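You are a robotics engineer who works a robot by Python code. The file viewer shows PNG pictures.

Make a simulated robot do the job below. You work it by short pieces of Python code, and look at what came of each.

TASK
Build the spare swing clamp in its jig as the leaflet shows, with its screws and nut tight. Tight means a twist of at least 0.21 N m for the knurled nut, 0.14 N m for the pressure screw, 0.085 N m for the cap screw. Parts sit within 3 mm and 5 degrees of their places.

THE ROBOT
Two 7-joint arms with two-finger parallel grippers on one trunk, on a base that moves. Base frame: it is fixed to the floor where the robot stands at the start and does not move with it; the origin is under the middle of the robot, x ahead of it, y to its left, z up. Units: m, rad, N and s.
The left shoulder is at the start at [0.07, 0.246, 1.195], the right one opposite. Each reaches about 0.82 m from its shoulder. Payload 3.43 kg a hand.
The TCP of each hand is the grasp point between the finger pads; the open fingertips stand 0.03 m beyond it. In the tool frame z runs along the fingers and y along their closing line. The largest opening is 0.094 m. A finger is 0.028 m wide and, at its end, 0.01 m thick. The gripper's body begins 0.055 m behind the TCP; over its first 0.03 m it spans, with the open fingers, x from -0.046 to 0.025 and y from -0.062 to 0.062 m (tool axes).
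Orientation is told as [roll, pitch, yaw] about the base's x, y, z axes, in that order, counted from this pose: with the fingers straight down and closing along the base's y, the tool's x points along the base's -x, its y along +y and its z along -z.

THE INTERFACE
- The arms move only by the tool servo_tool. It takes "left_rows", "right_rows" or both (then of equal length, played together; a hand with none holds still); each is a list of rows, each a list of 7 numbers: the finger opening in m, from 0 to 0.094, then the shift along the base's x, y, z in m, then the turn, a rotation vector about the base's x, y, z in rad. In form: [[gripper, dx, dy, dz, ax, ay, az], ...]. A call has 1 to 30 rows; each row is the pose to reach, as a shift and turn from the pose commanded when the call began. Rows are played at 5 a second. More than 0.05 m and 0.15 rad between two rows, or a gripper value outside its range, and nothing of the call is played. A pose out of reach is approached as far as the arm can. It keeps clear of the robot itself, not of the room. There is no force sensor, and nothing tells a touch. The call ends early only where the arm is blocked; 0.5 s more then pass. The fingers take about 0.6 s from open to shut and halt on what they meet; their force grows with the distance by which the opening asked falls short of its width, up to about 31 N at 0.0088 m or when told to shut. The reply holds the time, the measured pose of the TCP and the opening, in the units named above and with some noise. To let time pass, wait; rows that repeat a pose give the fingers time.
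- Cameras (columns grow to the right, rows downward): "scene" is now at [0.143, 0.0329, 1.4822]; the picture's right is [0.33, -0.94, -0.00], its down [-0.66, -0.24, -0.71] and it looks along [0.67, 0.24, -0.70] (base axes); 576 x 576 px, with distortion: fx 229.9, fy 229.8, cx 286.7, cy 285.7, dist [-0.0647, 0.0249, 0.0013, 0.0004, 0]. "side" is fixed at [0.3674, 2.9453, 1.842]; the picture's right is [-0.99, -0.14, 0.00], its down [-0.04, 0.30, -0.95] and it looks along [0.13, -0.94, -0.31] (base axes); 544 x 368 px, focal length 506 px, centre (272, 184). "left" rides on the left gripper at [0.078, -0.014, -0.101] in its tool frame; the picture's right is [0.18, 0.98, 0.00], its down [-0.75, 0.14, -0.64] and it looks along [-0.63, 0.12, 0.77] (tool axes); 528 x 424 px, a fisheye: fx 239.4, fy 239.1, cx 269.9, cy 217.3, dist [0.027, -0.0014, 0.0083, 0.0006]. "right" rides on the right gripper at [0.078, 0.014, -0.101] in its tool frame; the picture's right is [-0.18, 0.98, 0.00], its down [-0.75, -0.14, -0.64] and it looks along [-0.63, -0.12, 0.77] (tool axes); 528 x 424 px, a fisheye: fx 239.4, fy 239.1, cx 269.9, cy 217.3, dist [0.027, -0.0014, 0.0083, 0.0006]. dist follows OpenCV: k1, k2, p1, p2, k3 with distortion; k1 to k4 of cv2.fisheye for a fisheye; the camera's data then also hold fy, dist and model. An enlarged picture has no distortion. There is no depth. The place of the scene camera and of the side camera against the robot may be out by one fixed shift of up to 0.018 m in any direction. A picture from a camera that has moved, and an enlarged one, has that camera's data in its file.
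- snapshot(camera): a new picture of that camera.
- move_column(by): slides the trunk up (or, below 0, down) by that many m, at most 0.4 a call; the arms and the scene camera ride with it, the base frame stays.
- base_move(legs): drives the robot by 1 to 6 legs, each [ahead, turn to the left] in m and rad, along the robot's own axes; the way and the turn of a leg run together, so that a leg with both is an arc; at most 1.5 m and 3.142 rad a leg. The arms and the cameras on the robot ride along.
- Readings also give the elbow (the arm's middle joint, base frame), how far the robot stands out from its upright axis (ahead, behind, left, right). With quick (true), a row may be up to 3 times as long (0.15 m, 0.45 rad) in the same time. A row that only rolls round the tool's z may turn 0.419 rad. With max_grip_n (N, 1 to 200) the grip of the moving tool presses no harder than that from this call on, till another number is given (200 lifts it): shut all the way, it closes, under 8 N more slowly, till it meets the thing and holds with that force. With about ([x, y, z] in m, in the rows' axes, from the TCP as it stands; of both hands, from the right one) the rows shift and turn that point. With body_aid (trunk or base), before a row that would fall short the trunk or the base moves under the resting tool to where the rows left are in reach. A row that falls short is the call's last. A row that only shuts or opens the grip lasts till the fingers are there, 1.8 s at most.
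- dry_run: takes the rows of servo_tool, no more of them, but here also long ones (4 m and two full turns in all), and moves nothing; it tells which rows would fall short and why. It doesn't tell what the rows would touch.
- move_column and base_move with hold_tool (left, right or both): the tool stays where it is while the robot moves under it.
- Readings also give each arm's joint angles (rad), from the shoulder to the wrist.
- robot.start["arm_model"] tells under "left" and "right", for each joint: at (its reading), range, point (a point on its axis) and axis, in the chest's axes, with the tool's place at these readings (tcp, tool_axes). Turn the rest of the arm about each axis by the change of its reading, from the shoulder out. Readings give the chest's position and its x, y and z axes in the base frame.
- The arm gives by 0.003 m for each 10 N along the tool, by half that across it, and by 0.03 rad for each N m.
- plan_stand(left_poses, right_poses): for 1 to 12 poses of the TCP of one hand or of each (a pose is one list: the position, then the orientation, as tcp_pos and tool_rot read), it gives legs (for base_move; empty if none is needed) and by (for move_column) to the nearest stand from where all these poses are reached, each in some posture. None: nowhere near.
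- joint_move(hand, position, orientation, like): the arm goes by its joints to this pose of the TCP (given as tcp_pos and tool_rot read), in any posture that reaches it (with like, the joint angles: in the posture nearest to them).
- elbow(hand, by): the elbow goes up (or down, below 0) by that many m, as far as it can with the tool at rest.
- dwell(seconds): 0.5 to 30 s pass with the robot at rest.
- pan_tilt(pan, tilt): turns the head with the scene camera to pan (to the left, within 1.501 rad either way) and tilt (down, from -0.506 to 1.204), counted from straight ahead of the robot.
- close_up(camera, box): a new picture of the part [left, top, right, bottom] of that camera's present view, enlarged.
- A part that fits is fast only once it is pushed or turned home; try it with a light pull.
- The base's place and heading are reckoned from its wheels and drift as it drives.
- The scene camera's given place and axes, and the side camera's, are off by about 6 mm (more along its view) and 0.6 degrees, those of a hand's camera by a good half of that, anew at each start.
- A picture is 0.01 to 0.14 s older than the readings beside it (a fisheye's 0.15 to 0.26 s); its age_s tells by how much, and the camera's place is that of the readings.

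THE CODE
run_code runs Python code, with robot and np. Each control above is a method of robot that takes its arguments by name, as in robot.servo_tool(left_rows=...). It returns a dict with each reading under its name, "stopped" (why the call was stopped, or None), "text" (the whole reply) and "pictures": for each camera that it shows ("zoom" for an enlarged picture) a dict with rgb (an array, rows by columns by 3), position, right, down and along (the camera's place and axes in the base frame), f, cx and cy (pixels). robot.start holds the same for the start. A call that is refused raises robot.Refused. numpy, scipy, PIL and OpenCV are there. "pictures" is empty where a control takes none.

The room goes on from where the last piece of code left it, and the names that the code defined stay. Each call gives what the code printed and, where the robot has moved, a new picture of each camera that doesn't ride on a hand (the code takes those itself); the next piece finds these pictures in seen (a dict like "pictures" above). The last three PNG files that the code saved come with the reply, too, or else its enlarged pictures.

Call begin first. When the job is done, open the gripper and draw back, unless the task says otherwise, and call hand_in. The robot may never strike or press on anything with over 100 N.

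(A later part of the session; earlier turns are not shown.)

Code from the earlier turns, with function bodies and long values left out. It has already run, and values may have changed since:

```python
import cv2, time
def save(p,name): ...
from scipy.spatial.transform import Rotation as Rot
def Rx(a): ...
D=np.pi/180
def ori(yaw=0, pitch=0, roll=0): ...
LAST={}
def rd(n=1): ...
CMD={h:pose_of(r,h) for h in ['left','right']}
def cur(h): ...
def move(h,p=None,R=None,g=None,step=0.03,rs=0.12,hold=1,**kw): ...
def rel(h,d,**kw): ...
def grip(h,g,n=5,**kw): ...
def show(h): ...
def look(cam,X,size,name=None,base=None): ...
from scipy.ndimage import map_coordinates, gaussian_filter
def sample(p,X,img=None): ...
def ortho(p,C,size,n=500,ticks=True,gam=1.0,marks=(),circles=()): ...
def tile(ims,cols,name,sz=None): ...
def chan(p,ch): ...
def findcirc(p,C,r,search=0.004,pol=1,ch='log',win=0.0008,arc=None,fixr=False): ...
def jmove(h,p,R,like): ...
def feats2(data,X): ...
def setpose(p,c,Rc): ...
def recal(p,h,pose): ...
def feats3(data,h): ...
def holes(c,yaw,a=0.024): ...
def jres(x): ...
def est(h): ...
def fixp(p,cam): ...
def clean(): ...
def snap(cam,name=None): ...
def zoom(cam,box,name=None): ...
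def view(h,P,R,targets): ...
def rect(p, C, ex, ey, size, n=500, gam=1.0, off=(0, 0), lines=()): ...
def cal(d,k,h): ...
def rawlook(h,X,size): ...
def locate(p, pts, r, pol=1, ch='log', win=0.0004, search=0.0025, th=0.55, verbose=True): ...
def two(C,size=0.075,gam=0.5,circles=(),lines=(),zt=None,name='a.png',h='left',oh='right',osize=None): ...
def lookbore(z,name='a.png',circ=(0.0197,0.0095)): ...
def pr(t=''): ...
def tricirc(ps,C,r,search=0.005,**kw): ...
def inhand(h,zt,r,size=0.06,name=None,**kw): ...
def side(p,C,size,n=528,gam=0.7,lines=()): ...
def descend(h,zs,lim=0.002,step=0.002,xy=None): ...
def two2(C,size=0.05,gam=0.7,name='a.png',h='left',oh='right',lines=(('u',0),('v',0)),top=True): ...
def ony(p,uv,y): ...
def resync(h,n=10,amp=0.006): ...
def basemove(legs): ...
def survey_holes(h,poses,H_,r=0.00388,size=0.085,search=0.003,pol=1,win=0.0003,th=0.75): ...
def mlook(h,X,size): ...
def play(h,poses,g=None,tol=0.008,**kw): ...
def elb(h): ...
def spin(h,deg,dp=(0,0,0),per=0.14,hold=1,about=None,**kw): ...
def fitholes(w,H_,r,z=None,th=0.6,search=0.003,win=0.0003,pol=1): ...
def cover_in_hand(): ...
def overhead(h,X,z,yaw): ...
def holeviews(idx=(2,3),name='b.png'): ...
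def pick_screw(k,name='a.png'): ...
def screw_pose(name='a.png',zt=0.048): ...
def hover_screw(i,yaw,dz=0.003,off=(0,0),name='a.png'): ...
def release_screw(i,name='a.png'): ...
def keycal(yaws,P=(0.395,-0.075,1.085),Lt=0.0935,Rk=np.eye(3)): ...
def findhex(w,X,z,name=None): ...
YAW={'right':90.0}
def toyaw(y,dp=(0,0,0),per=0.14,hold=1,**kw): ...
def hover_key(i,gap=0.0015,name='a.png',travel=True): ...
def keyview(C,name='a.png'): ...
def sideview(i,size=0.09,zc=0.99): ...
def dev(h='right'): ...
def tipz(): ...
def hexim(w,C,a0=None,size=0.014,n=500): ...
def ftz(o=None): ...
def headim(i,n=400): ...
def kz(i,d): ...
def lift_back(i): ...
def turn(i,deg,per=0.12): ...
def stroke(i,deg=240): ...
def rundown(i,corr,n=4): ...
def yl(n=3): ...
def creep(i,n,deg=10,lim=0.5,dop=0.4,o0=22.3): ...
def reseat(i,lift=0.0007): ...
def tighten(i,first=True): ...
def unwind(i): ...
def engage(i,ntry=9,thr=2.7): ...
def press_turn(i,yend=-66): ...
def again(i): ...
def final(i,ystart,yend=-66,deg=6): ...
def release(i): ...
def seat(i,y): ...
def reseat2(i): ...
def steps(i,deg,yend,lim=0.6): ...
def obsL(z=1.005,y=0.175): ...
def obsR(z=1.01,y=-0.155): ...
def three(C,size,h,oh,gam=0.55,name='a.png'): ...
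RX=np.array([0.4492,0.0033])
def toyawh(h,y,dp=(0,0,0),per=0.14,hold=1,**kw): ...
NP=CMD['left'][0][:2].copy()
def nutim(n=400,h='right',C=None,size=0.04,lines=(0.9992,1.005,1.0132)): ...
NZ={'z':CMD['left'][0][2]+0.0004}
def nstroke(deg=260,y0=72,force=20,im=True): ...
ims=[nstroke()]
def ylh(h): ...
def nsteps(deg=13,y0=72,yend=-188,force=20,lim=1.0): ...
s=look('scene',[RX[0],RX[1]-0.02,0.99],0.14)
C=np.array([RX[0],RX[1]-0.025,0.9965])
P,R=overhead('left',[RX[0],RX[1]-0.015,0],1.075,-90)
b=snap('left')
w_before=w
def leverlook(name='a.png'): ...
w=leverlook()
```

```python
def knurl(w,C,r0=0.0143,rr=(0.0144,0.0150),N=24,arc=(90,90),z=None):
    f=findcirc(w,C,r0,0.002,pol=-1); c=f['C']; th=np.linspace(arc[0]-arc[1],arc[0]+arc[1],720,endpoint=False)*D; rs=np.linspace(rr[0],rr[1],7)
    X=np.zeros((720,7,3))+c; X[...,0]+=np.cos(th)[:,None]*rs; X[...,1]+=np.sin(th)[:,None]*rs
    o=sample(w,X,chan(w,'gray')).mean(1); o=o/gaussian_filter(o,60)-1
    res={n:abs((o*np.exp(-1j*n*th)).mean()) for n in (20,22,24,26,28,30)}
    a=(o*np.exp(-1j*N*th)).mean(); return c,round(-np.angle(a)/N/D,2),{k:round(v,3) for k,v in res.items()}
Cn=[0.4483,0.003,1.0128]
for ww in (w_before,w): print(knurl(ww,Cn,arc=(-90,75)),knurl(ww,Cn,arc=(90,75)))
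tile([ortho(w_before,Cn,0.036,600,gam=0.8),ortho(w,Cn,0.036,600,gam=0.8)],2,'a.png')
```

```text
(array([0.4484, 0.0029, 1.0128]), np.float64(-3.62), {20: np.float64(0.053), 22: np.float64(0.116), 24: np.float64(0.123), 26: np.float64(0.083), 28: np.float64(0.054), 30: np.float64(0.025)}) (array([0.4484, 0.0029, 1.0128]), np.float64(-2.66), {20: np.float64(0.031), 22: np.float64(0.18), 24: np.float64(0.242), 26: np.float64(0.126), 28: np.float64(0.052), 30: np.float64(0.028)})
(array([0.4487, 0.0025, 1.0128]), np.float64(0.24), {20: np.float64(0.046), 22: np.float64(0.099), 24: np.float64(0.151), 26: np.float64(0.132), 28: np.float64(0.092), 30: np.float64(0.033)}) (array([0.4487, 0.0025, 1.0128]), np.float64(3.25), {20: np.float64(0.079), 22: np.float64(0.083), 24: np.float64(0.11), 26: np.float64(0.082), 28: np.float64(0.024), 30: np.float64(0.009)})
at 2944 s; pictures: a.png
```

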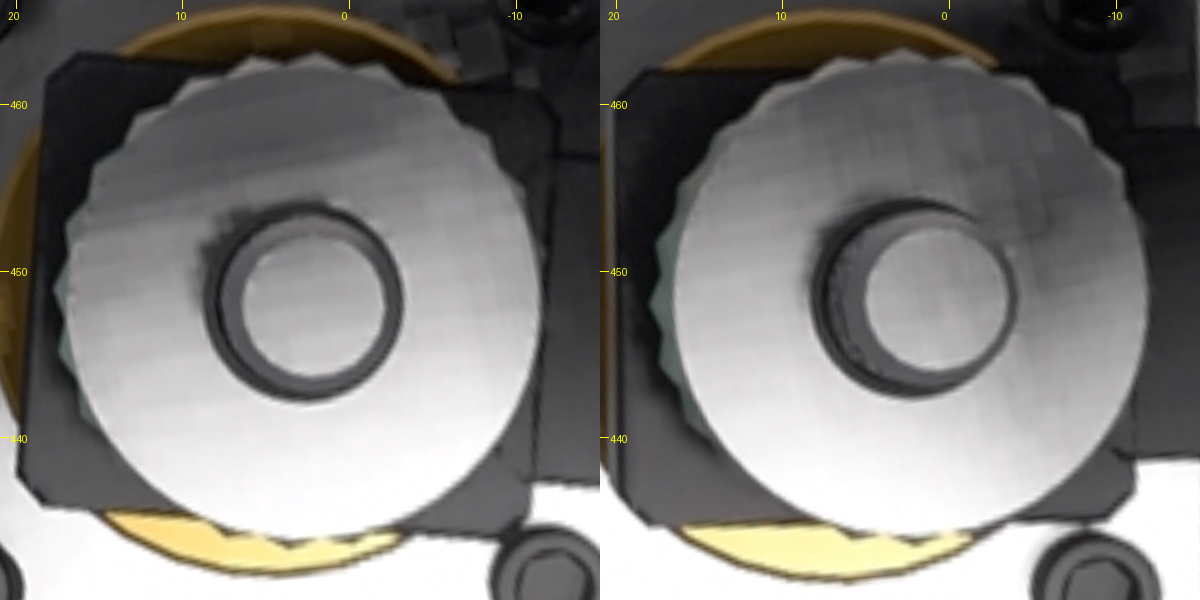

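```python
move('left',[NP[0],NP[1],1.09],g=0.044,step=0.02); move('left',[NP[0],NP[1],1.0305],step=0.008); NZ['z']=1.0305
toyawh('left',20); grip('left',0.0,5,max_grip_n=26)
def strip(h,zt,r,dz=(-0.001,0.013),arc=55,n=440):
    p,R=est(h); w=look(h,p+R@[0.008,0,zt+0.005],0.045)
    th=np.linspace(-arc,arc,n)*D; zs=np.linspace(dz[0],dz[1],50)
    L=np.stack([np.cos(th)[None,:]*r+0*zs[:,None],np.sin(th)[None,:]*r+0*zs[:,None],zt+zs[:,None]+0*th[None,:]],-1)
    im=sample(w,p+L@R.T).astype(float); im=np.clip(im/np.percentile(im,97),0,1)**0.7*255
    return im.astype(np.uint8)
ims=[strip('left',0.0177,0.0147,dz=(-0.002,0.016))]
for k in range(16):
    toyawh('left',YAW['left']-6,per=0.06); a1=dev('left')[1]; a,o=ylh('left'); print(YAW['left'],a1,round(a,2),o,dev('left')[0])
    ims.append(strip('left',0.0177,0.0147,dz=(-0.002,0.016)))
    if a>1.1: break
save(np.vstack(ims),'a.png')
```

```text
14 0.21 0.21 28.7 [ 0.9 -0.   0. ]
8 0.42 0.14 28.400000000000002 [ 1.4  0.4 -1.1]
2 0.69 0.23 28.5 [ 1.1  0.5 -1.1]
-4 0.85 0.45 28.5 [ 1.2  0.4 -1.1]
-10 0.77 0.37 28.7 [ 1.3  0.4 -1.2]
-16 0.82 0.41 28.1 [ 1.3  0.3 -1.2]
-22 0.57 0.23 29.0 [ 1.1 -0.8 -1.3]
-28 0.38 0.1 29.2 [ 0.6 -0.6 -1.3]
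-34 0.25 0.14 29.2 [ 0.7 -0.9 -1.3]
-40 0.35 0.35 28.8 [ 1.   1.4 -0.5]
-46 0.51 0.22 28.299999999999997 [ 1.3  1.  -0.5]
-52 0.43 0.32 28.6 [ 1.   1.3 -0.5]
-58 0.65 0.36 28.9 [ 0.9  1.5 -0.5]
-64 0.57 0.63 29.1 [ 1.   1.2 -0.5]
-70 0.04 0.1 28.9 [ 0.8  1.6 -0.5]
-76 0.2 0.08 28.7 [ 1.1  1.3 -0.5]
at 2973 s; pictures: scene, side, a.png
```

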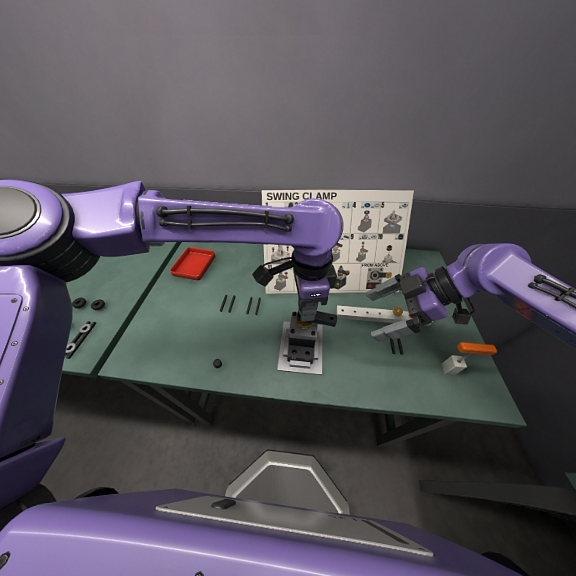

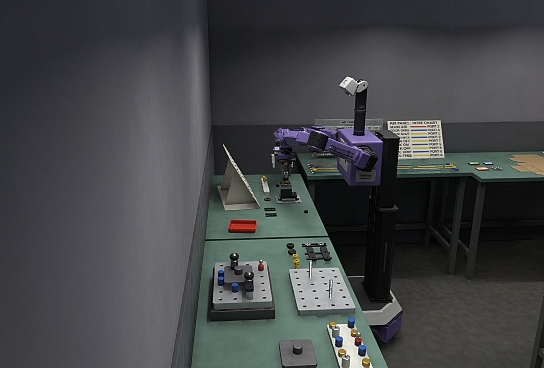

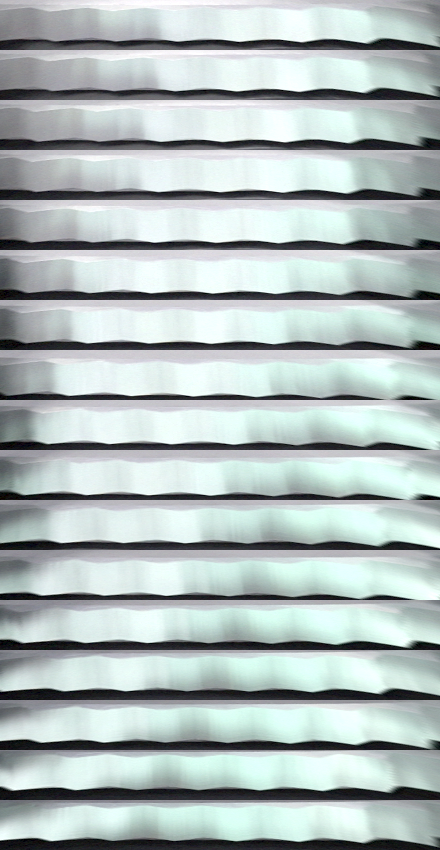

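```python
def phase(im,N=24,arc=55):
    g=gaussian_filter(im.astype(float).mean(2),(0.7,2)); n=g.shape[1]; th=np.linspace(-arc,arc,n)
    d=-np.gradient(g,axis=0)[30:]; d=np.clip(d,0,None)**3; e=(d*np.arange(d.shape[0])[:,None]).sum(0)/d.sum(0)
    m=abs(th)<=37.5; e=e[m]; t=th[m]; e=e-np.polyval(np.polyfit(t,e,2),t)
    a=(e*np.exp(-1j*N*t*D)).mean(); return round(-np.angle(a)/N/D,2),round(abs(a),2)
ph=[phase(i) for i in ims]; print(ph)
dp_=[(ph[k+1][0]-ph[k][0]+10.5)%15-10.5 for k in range(len(ph)-1)]; print(np.round(dp_,1))
```

```text
[(np.float64(5.16), np.float64(0.5)), (np.float64(4.62), np.float64(0.5)), (np.float64(0.93), np.float64(0.53)), (np.float64(0.41), np.float64(0.46)), (np.float64(-0.6), np.float64(0.53)), (np.float64(-1.31), np.float64(0.55)), (np.float64(-1.71), np.float64(0.56)), (np.float64(-5.9), np.float64(0.51)), (np.float64(3.81), np.float64(0.52)), (np.float64(-1.85), np.float64(0.53)), (np.float64(6.87), np.float64(0.49)), (np.float64(2.81), np.float64(0.5)), (np.float64(-2.31), np.float64(0.55)), (np.float64(7.4), np.float64(0.52)), (np.float64(2.27), np.float64(0.54)), (np.float64(-5.12), np.float64(0.51)), (np.float64(4.33), np.float64(0.52))]
[-0.5 -3.7 -0.5 -1.  -0.7 -0.4 -4.2 -5.3 -5.7 -6.3 -4.1 -5.1 -5.3 -5.1 -7.4 -5.6]
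at 2973 s; pictures: none, as the robot has not moved
```

```python
grip('left',0.0,4,max_grip_n=200)
ims=[strip('left',0.0177,0.0147,dz=(-0.002,0.016))]
for k in range(12):
    toyawh('left',YAW['left']-5,per=0.06); a1=dev('left')[1]; a,o=ylh('left'); print(YAW['left'],a1,round(a,2),round(o,1),dev('left')[0])
    ims.append(strip('left',0.0177,0.0147,dz=(-0.002,0.016)))
    if a>1.3: break
ph=[phase(i) for i in ims]
dp_=[(ph[k+1][0]-ph[k][0]+10.5)%15-10.5 for k in range(len(ph)-1)]; print(np.round(dp_,1),np.sum(dp_))
grip('left',0.044,4); toyawh('left',-90); im=nutim()
move('left',[NP[0],NP[1],1.09],step=0.012); w=leverlook()
tile([ortho(w,C,0.12,600,gam=0.55),cv2.resize(im,(600,600))],2,'a.png')
```

```text
-81 0.67 0.33 28.4 [ 0.8  1.8 -0.5]
-86 0.92 0.57 28.5 [ 0.9  1.3 -0.6]
-91 0.64 0.42 28.6 [ 0.8  1.2 -0.6]
-96 0.6 0.37 29.2 [ 0.1 -0.2 -0.3]
-101 0.62 0.62 28.9 [ 0.  -0.5 -0.3]
-106 0.29 0.29 28.8 [ 1.1 -0.7 -0.7]
-111 0.13 0.13 28.5 [ 1.1 -0.5 -0.7]
-116 0.61 0.26 28.5 [ 1.  -0.7 -0.7]
-121 1.08 0.68 28.6 [ 1.  -0.4 -0.7]
-126 0.58 0.52 28.6 [ 0.8 -0.4 -0.7]
-131 0.59 0.37 29.0 [ 1.2 -0.2 -0.7]
-136 0.44 0.27 28.9 [ 0.9 -0.4 -0.7]
[-3.6 -2.2 -3.6 -5.1 -3.6 -5.6 -5.6 -4.5 -3.1 -3.6 -4.  -3.9] -48.440000000000005
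at 2996 s; pictures: scene, side, a.png
```

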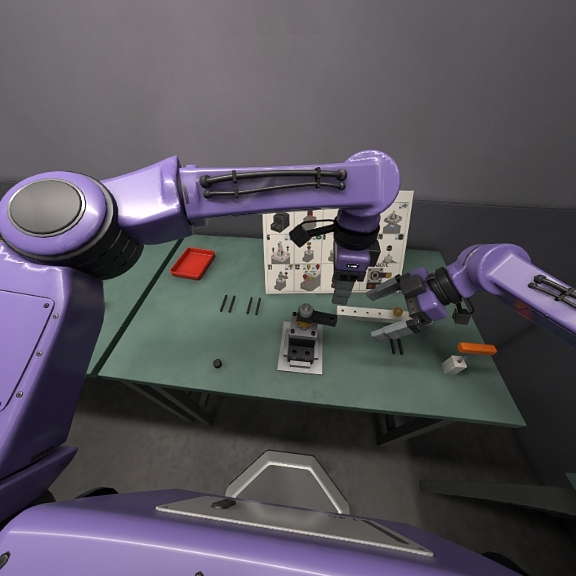

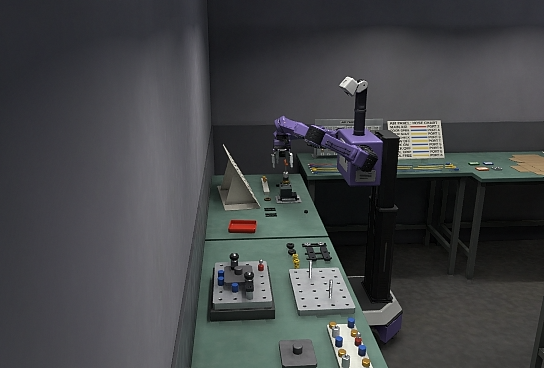

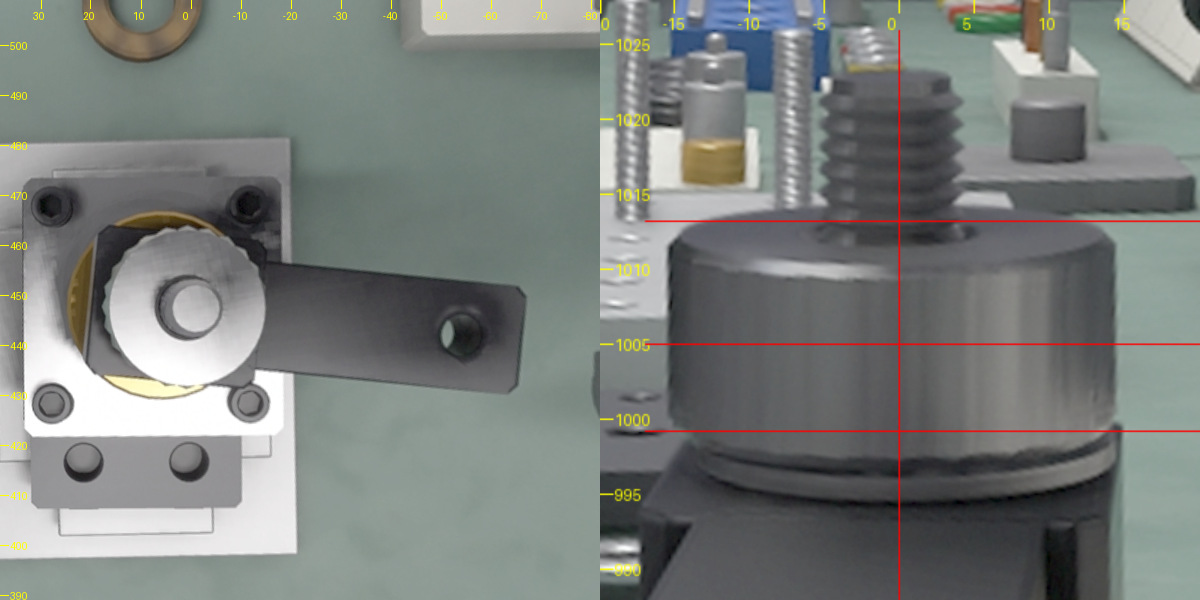

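```python
E=np.array([0.4425,-0.0665,0.9885]); o=look('right',E,0.05)
s=look('scene',[RX[0],RX[1]-0.025,0.99],0.13)
tile([rect(o,E,[1,0,0],[0,0,1],0.04,600,gam=0.5,off=(E[0],E[2]),lines=[('v',0.9805),('v',0.9965)]),rect(s,[0.436,-0.025,0.99],[0,-1,0],[0,0,1],0.11,600,gam=0.55,off=(0.025,0.99))],2,'a.png'); print(dev('right'))
```

```text
(array([ 0.1, -0.6, -1. ]), -0.1)
at 2996 s; pictures: a.png
```

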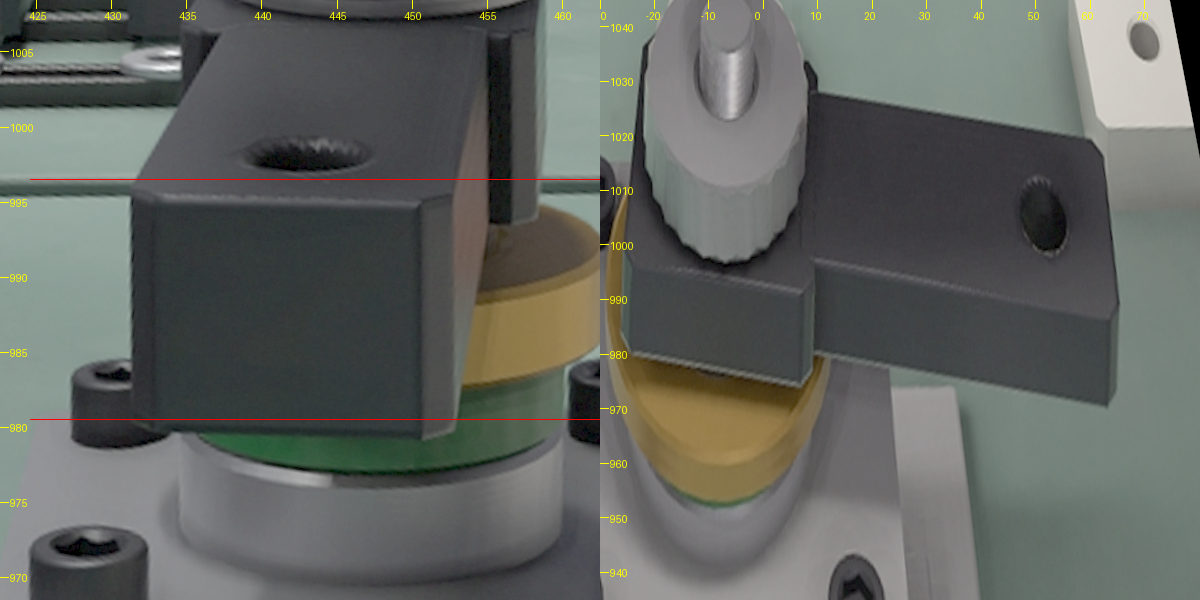

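```python
move('left',[NP[0],NP[1],1.09],g=0.044,step=0.02); move('left',[NP[0],NP[1],1.0300],step=0.008)
def npass(y0,n,deg=6):
    toyawh('left',y0); grip('left',0.0,5,max_grip_n=200); ims=[strip('left',0.0177,0.0147,dz=(-0.002,0.016))]; out=[]
    for k in range(n):
        toyawh('left',YAW['left']-deg,per=0.06); a1=dev('left')[1]; a,o=ylh('left'); out.append('%.2f/%.2f/%.1f'%(a1,a,o))
        ims.append(strip('left',0.0177,0.0147,dz=(-0.002,0.016)))
    ph=[phase(i) for i in ims]; d=np.array([(ph[k+1][0]-ph[k][0]+10.5)%15-10.5 for k in range(len(ph)-1)])
    print(' '.join(out)); print('nut turned per step',np.round(d+deg,1),'sum',round(np.sum(d+deg),1)); print(dev('left'))
    grip('left',0.044,4)
npass(0,25)
```

```text
1.19/0.39/28.1 0.66/0.37/28.5 0.52/0.30/28.8 0.28/0.17/28.8 0.32/0.15/28.7 0.71/0.42/28.3 0.80/0.52/28.5 0.50/0.39/28.9 0.54/0.31/29.1 0.30/0.35/28.6 -0.06/-0.06/28.3 0.67/0.67/28.2 0.88/0.59/28.4 0.58/0.41/29.0 0.27/0.27/28.8 0.49/0.26/28.8 0.53/0.36/28.1 0.80/0.63/28.1 0.67/0.38/28.8 0.65/0.42/29.2 0.58/0.58/29.2 0.05/0.05/28.8 0.83/0.43/28.0 0.88/0.42/28.1 0.29/0.17/28.8
nut turned per step [ 3.2  1.7  1.1  0.6 -0.7  1.1  1.8  0.4  0.2 -0.1 -0.5  1.8  2.3 -0.   0.7 -1.   0.8  2.1  3.1  1.3 -0.7 -1.   0.   2.3  2.5] sum 22.9
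(array([ 0.4,  0.5, -0.3]), 0.17)
at 3039 s; pictures: scene, side, 5948_zoom.png, 5953_zoom.png, 5958_zoom.png
```

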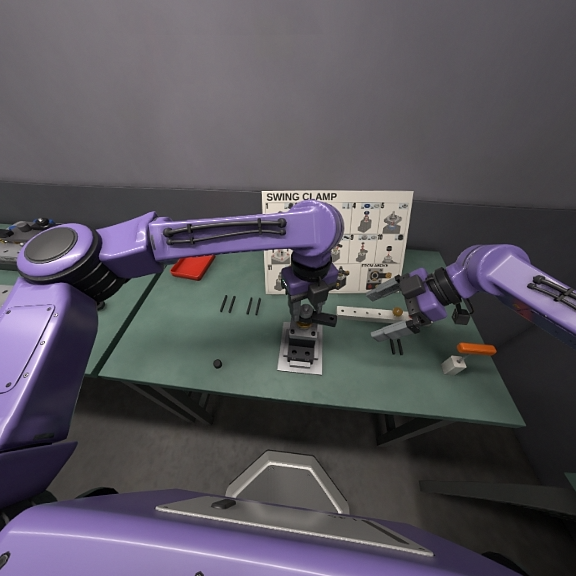

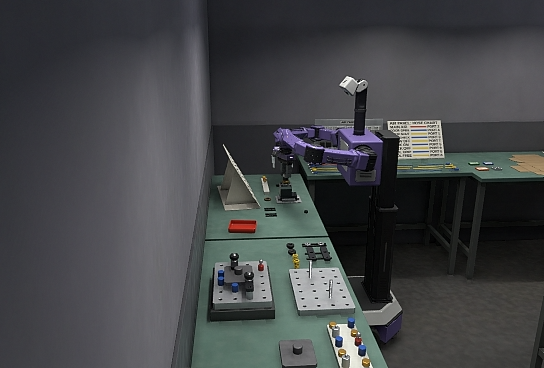

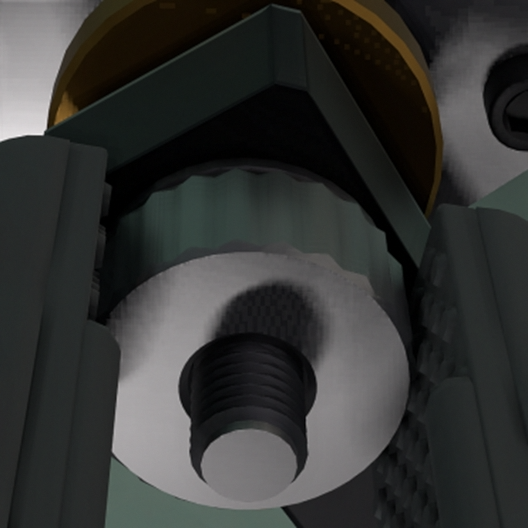

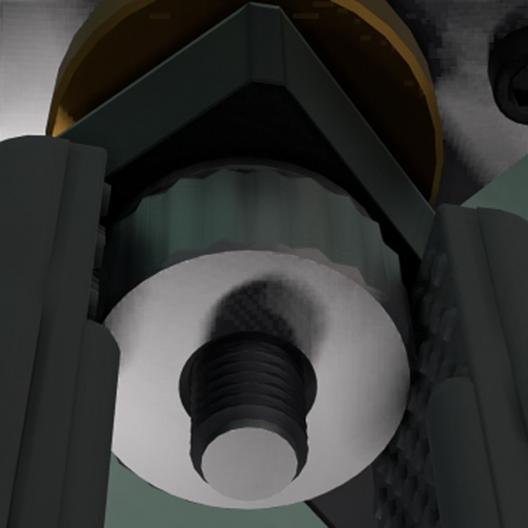

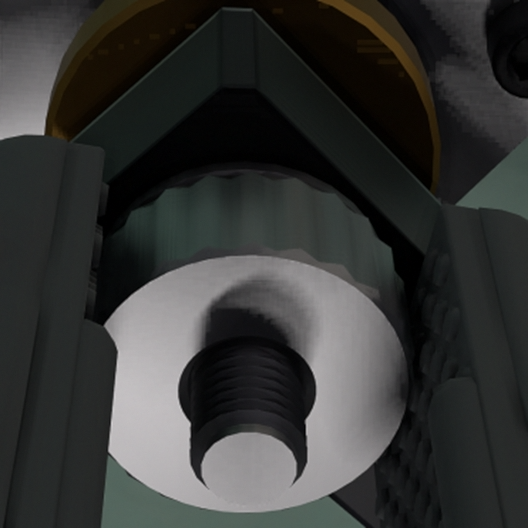

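```python
npass(60,40)
toyawh('left',-90); im=nutim(n=600,size=0.036); save(im,'a.png')
```

```text
0.49/0.37/29.0 0.47/0.47/28.7 0.17/0.17/28.6 0.67/0.50/28.4 0.83/0.42/28.4 0.87/0.58/28.8 0.45/0.45/28.9 0.20/0.20/28.6 0.36/0.24/28.4 0.80/0.51/28.4 0.90/0.90/29.0 0.25/0.25/29.2 0.47/0.41/29.0 0.16/0.05/28.2 0.66/0.55/28.2 0.65/0.53/29.1 0.52/0.46/28.9 0.10/0.10/28.6 0.43/-0.09/28.4 0.99/0.81/28.1 0.97/0.91/28.5 0.32/0.32/29.0 0.54/0.54/28.8 0.29/0.29/28.6 0.68/0.68/28.5 0.60/0.49/28.6 0.76/0.53/28.9 0.23/0.23/28.7 0.21/0.21/28.4 0.60/0.54/28.3 0.92/0.58/29.1 0.62/0.62/28.9 0.15/0.15/28.9 0.19/0.19/28.6 0.80/0.69/28.4 1.02/0.56/28.6 0.71/0.77/29.2 0.18/0.18/28.7 -0.12/-0.12/28.4 0.84/0.84/28.4
nut turned per step [ 1.6  0.6 -0.7  1.4  1.8  1.3  0.2 -0.6  0.9  1.9  1.4 -1.6  0.3 -1.1  1.3 -0.3 -0.8  0.   0.3  2.4 -1.5  1.2  6.9  1.9  4.   5.1  6.   2.  -0.3  1.3 -0.
  0.2 -0.6 -1.2  1.3 -0.2 -0.9  2.7  3.1  2.2] sum 43.7
(array([ 1.1,  0.5, -1. ]), 0.84)
at 3103 s; pictures: scene, side, a.png
```

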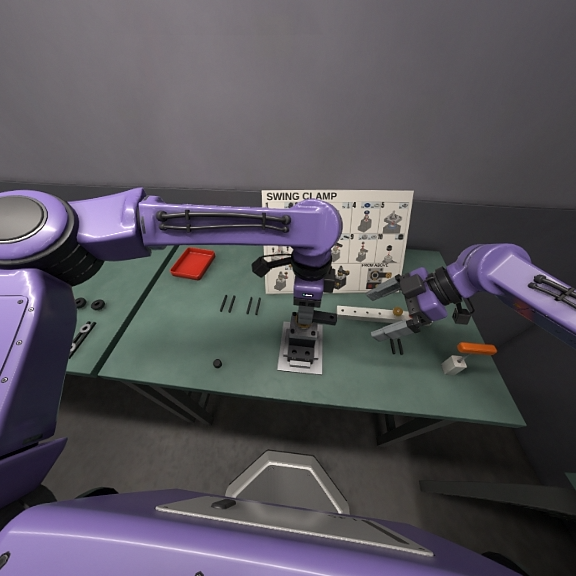

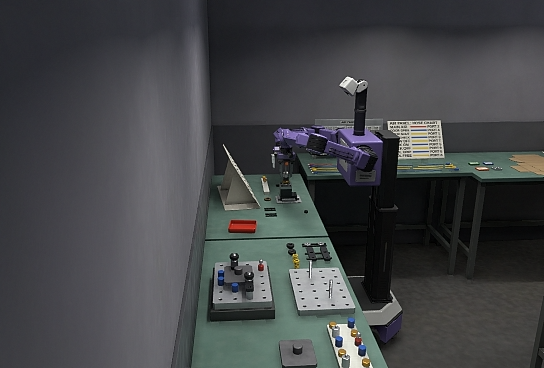

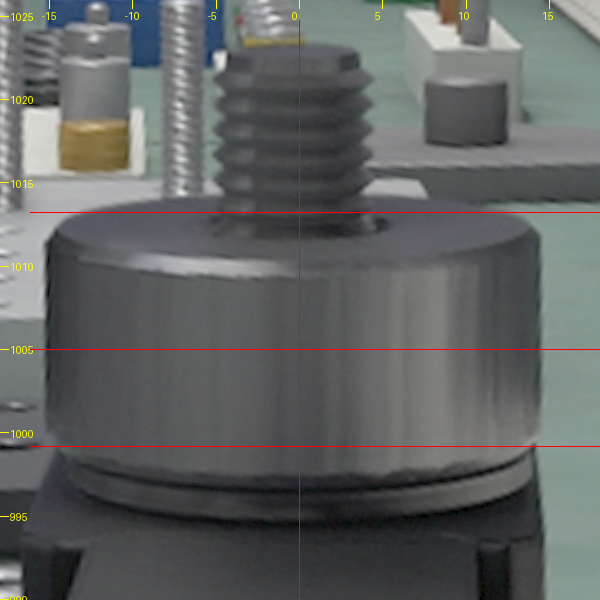

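```python
move('left',[NP[0],NP[1],1.075],step=0.012)
def straighten(x=0.4486,y=-0.045,force=15):
    move('left',[x,y,1.075],ori(-89.4),g=0.046,step=0.015); move('left',[x,y,1.0145],step=0.008); rd(); print(dev('left'))
    grip('left',0.0,8,max_grip_n=force); rd(); print(dev('left'),LAST['r']['left_opening'])
    grip('left',0.046,4); move('left',[x,y,1.09],step=0.012)
straighten(y=-0.052); w=leverlook(); YAW['left']=-90
save(ortho(w,C,0.12,780,gam=0.55),'a.png')
```

```text
(array([ 0.5, -0.3, -0.8]), -0.27)
(array([ 0.5, -0.5, -0.4]), -0.21) 0.0218
at 3115 s; pictures: scene, side, a.png
```

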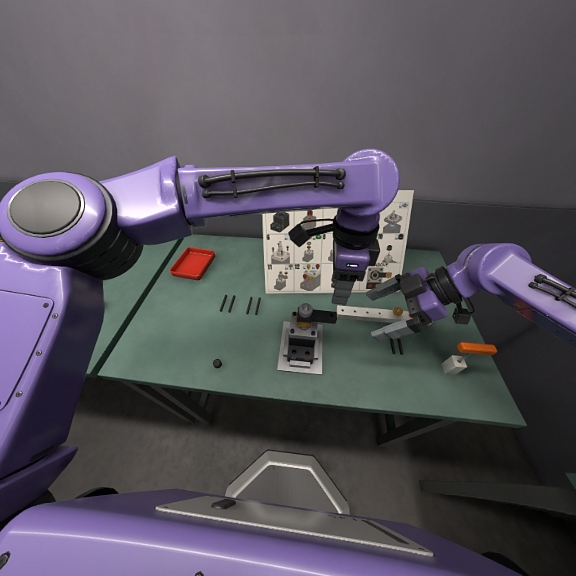

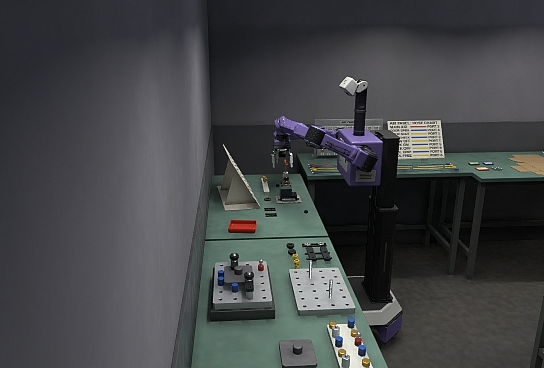

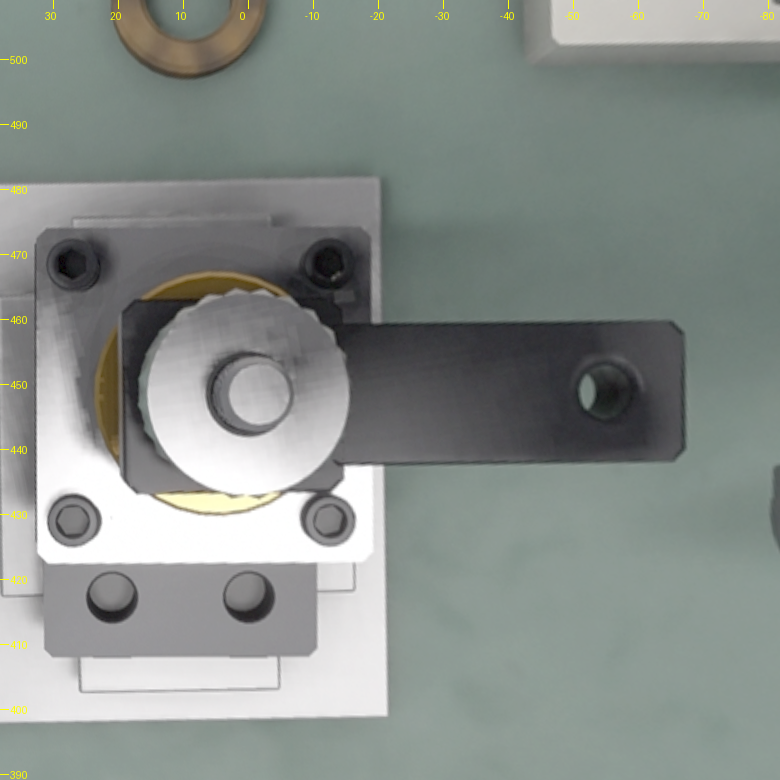

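```python
move('left',[0.45,0.08,1.09],step=0.025); move('left',[0.44,0.21,1.05],ori(0),step=0.02,rs=0.1); YAW['left']=0; resync('left',8)
CP=np.array([0.36,0.21,0.874])
P,R=overhead('left',CP,0.97,0); print(P)
w1=view('left',P,R,[(CP,0.07)])[0]; show('left')
w2=view('left',[0.37,0.21,0.94],ori(0),[(CP,0.07)])[0]; show('left')
tile([ortho(w1,CP,0.05,528,gam=0.5),ortho(w2,CP,0.05,528,gam=0.5),side(w2,CP,0.05,528,gam=0.5)],3,'a.png')
```

```text
left resync [ 0.67  0.32 -0.88] [ 1.18 -0.78 -2.43] [0.7  0.9  0.37]
[0.4431 0.2261 0.97  ]
left at [0.4428 0.2264 0.97  ] ypr [-0.    0.06 -0.11] open 0.0461 | meas-cmd mm [-0.2  0.2  0. ] q [2.248, 0.899, 0.831, 2.049, -0.853, -1.47, 1.354]
left at [0.3699 0.2105 0.941 ] ypr [-0.    0.   -0.11] open 0.0461 | meas-cmd mm [-0.1  0.5  1. ] q [2.267, 0.981, 0.773, 2.32, -1.016, -1.405, 1.541]
at 3132 s; pictures: scene, side, a.png
```

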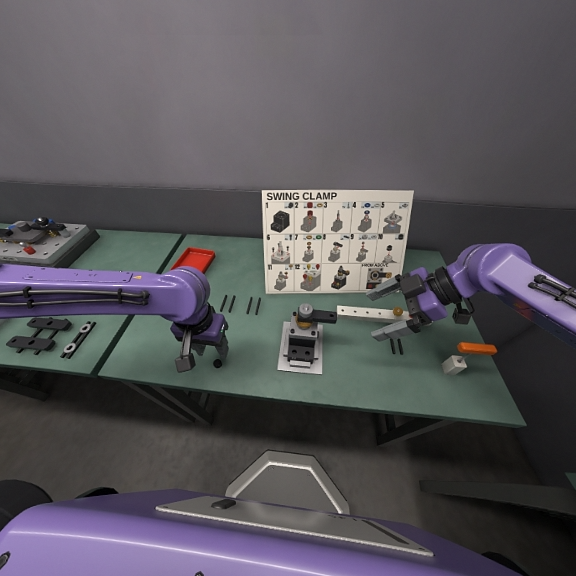

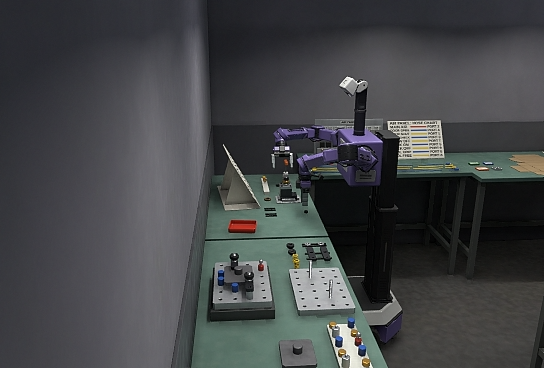

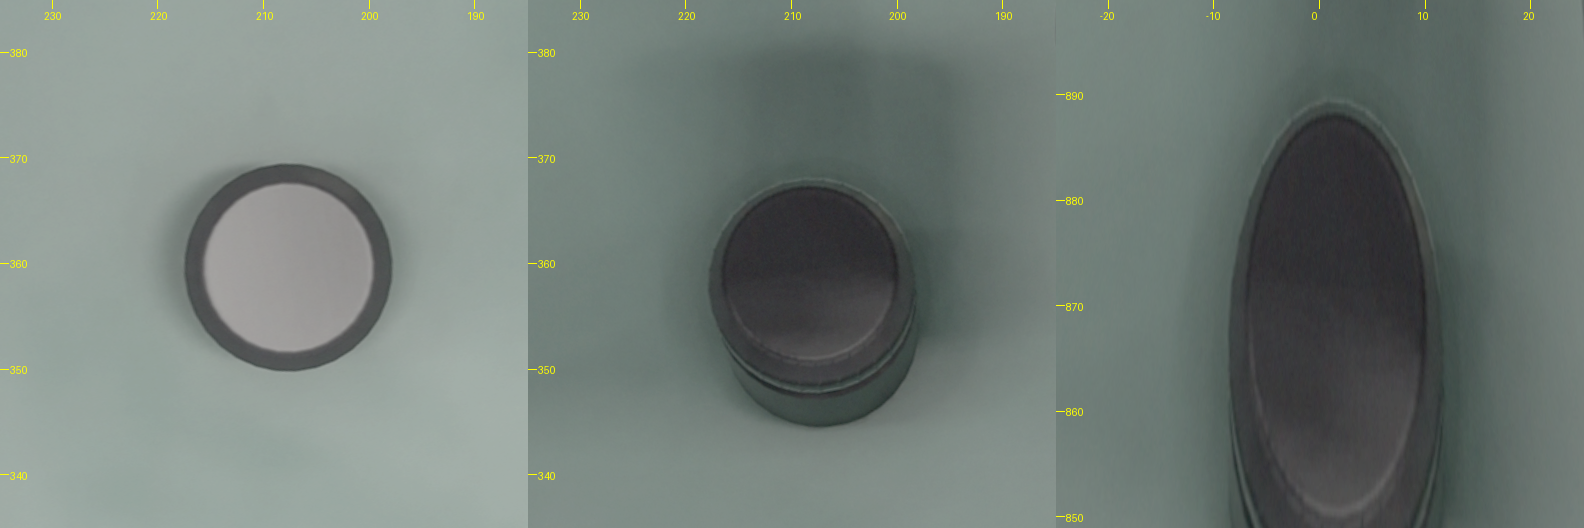

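```python
CP=np.array([0.3596,0.2078,0.874])
move('left',[CP[0],CP[1],0.915],ori(0),g=0.038,step=0.012)
descend('left',[0.897,0.8922],lim=0.003,step=0.004)
grip('left',0.0,6,max_grip_n=25); print(LAST['r']['left_opening'])
rel('left',(0,0,0.03),step=0.005); rd(); print(LAST['r']['left_opening'])
p,R=est('left'); Cc=p+R@[0,0,0.018]; w=look('left',Cc,0.05)
tile([ortho(w,Cc,0.04,528,marks=[p],gam=0.5,circles=[(p,0.008)]),w],2,'b.png')
assert 0.017<LAST['r']['left_opening']<0.022
move('left',[0.42,0.18,1.08],step=0.02); toyawh('left',-90)
move('left',[0.4488,0.003,1.08],step=0.02); move('left',[0.4488,0.003,1.058],step=0.006); rd(); show('left')
w,o,s=three([0.4488,0.003,1.0225],0.04,'left','right')
tile([ortho(w,[0.4488,0.003,1.0125],0.04,528,gam=0.6,circles=[([0.4488,0.003],0.0143),([0.4488,0.003],0.006)]),ortho(w,[0.4488,0.003,1.04],0.04,528,gam=0.5,circles=[([0.4488,0.003],0.008)])],2,'c.png')
```

```text
z 897.0 dev [0.4 0.1 0.5] [ 0.11  0.   -0.11]
z 892.2 dev [ 0.5 -0.4 -0.2] [ 0.11  0.   -0.11]
0.0189
0.0189
left at [0.4486 0.0025 1.0579] ypr [-89.9    0.11  -0.23] open 0.0189 | meas-cmd mm [-0.2 -0.5 -0.1] q [2.044, 0.3, 1.33, 1.662, -0.586, -1.745, 0.232]
at 3150 s; pictures: scene, side, b.png, a.png, c.png
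```

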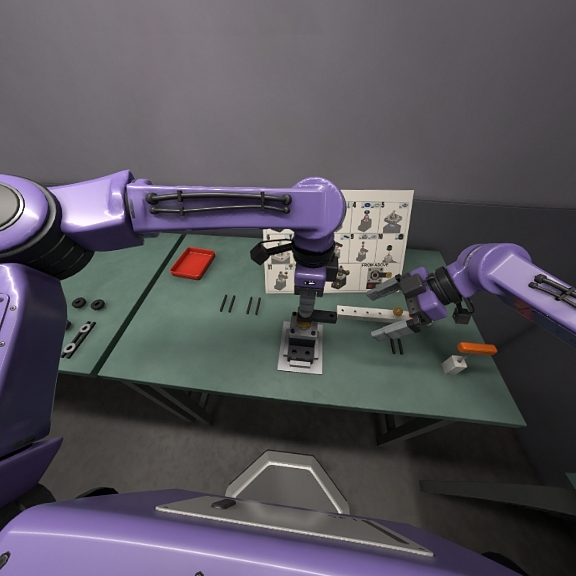

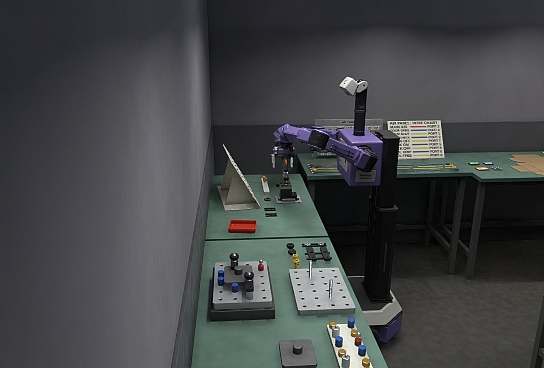

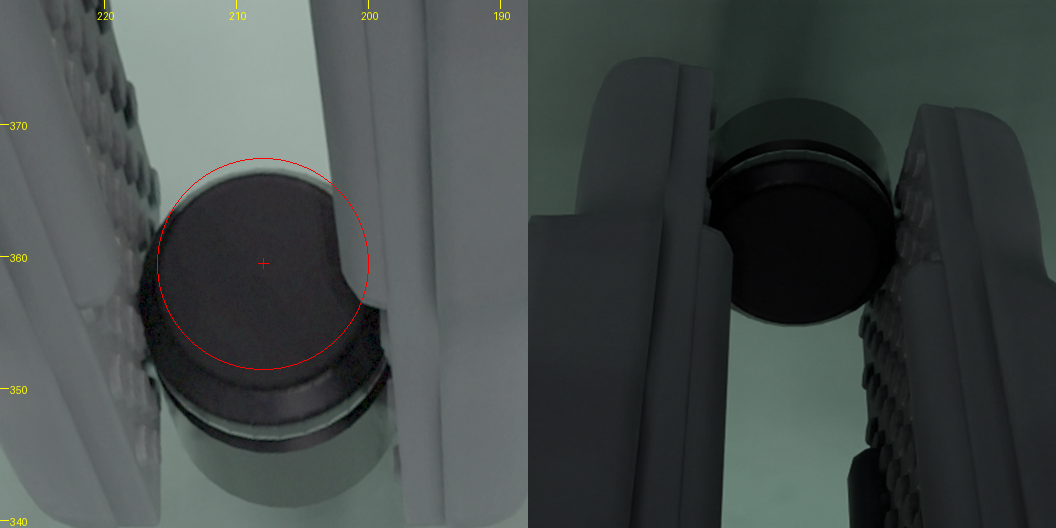

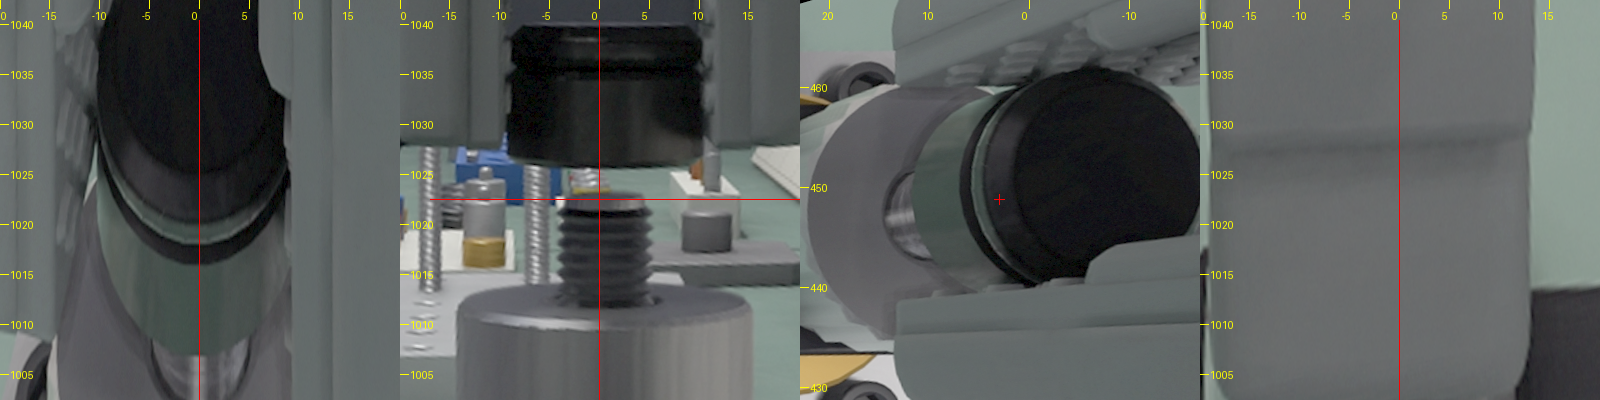

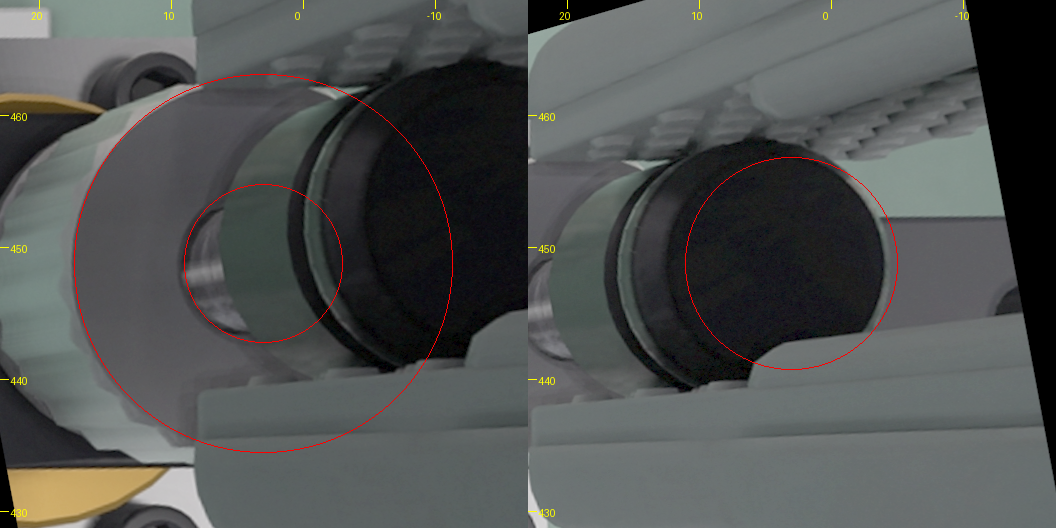

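```python
rel('left',(0,-0.0008,0),step=0.002); grip('left',0.0,2,max_grip_n=200)
ok=descend('left',list(np.arange(1.055,1.0405,-0.0015)),lim=0.005,step=0.0015); print(ok)
w,o,s=three([0.4488,0.003,1.0125],0.04,'left','right')
```

```text
z 1055.0 dev [-0.2 -0.3  0.7] [-89.9    0.    -0.23]
z 1053.5 dev [ 1.4 -1.4 -0.4] [-89.9    0.11  -0.23]
z 1052.0 dev [ 1.5 -0.2 -0.2] [-89.9    0.11  -0.23]
z 1050.5 dev [ 0.9 -0.4  0.5] [-89.9    0.11  -0.23]
z 1049.0 dev [ 1.8 -1.5  0.7] [-89.9    0.11  -0.23]
z 1047.5 dev [ 1.5 -1.3  0.5] [-89.9    0.11  -0.23]
z 1046.0 dev [0.  0.1 1.3] [-89.9    0.11  -0.23]
z 1044.5 dev [ 0.  -0.   2.4] [-89.9    0.11  -0.11]
z 1043.0 dev [ 0.7 -0.9  1.9] [-89.9    0.11  -0.11]
z 1041.5 dev [ 0.2 -0.9  3.3] [-89.78   0.11   0.  ]
True
at 3161 s; pictures: scene, side, a.png
```

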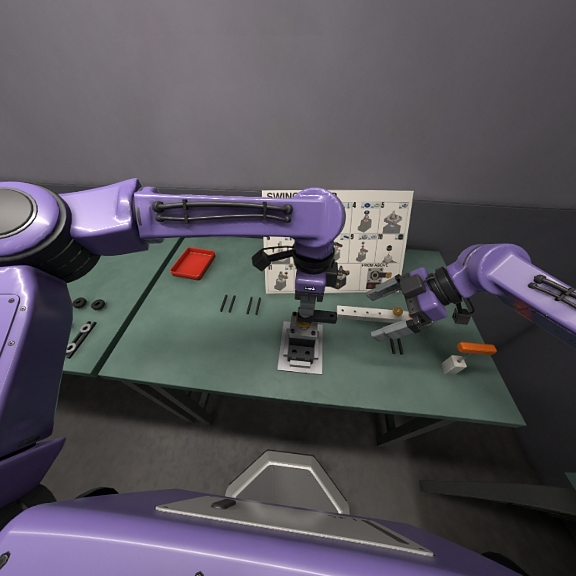

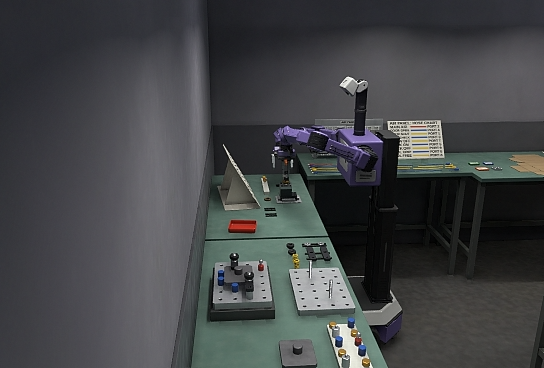

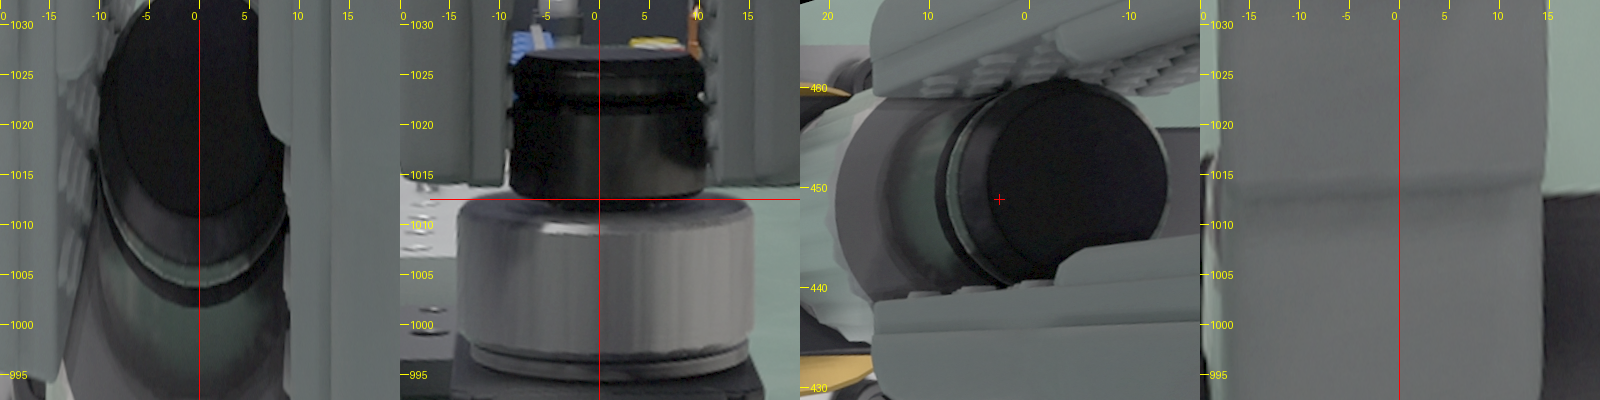

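```python
descend('left',[1.040,1.0385],lim=0.007,step=0.0015)
capim=lambda: nutim(C=[0.4488,0.003,1.016],size=0.036,lines=(1.0125,1.0275))
ims=[capim()]
move('left',CMD['left'][0]+[0,0,0.006],step=0.0015); rd(); print(dev('left')); ims.append(capim())
grip('left',0.034,4); rd(); print(dev('left')); ims.append(capim())
grip('left',0.0,8,max_grip_n=3); print(LAST['r']['left_opening'])
move('left',CMD['left'][0]+[0,0,0.003],step=0.0007); rd(); print(dev('left'),LAST['r']['left_opening']); ims.append(capim())
tile(ims,4,'a.png')
```

```text
z 1040.0 dev [ 0.2 -0.8  4.8] [-89.84   0.06   0.11]
z 1038.5 dev [ 0.1 -0.7  6.3] [-89.84  -0.06   0.17]
(array([-0.3, -0.2,  2.2]), 0.16)
(array([ 1.5, -0.7,  0.4]), 0.16)
0.0198
(array([-0. ,  0.3, -1.4]), 0.27) 0.0198
at 3171 s; pictures: scene, side, a.png
```

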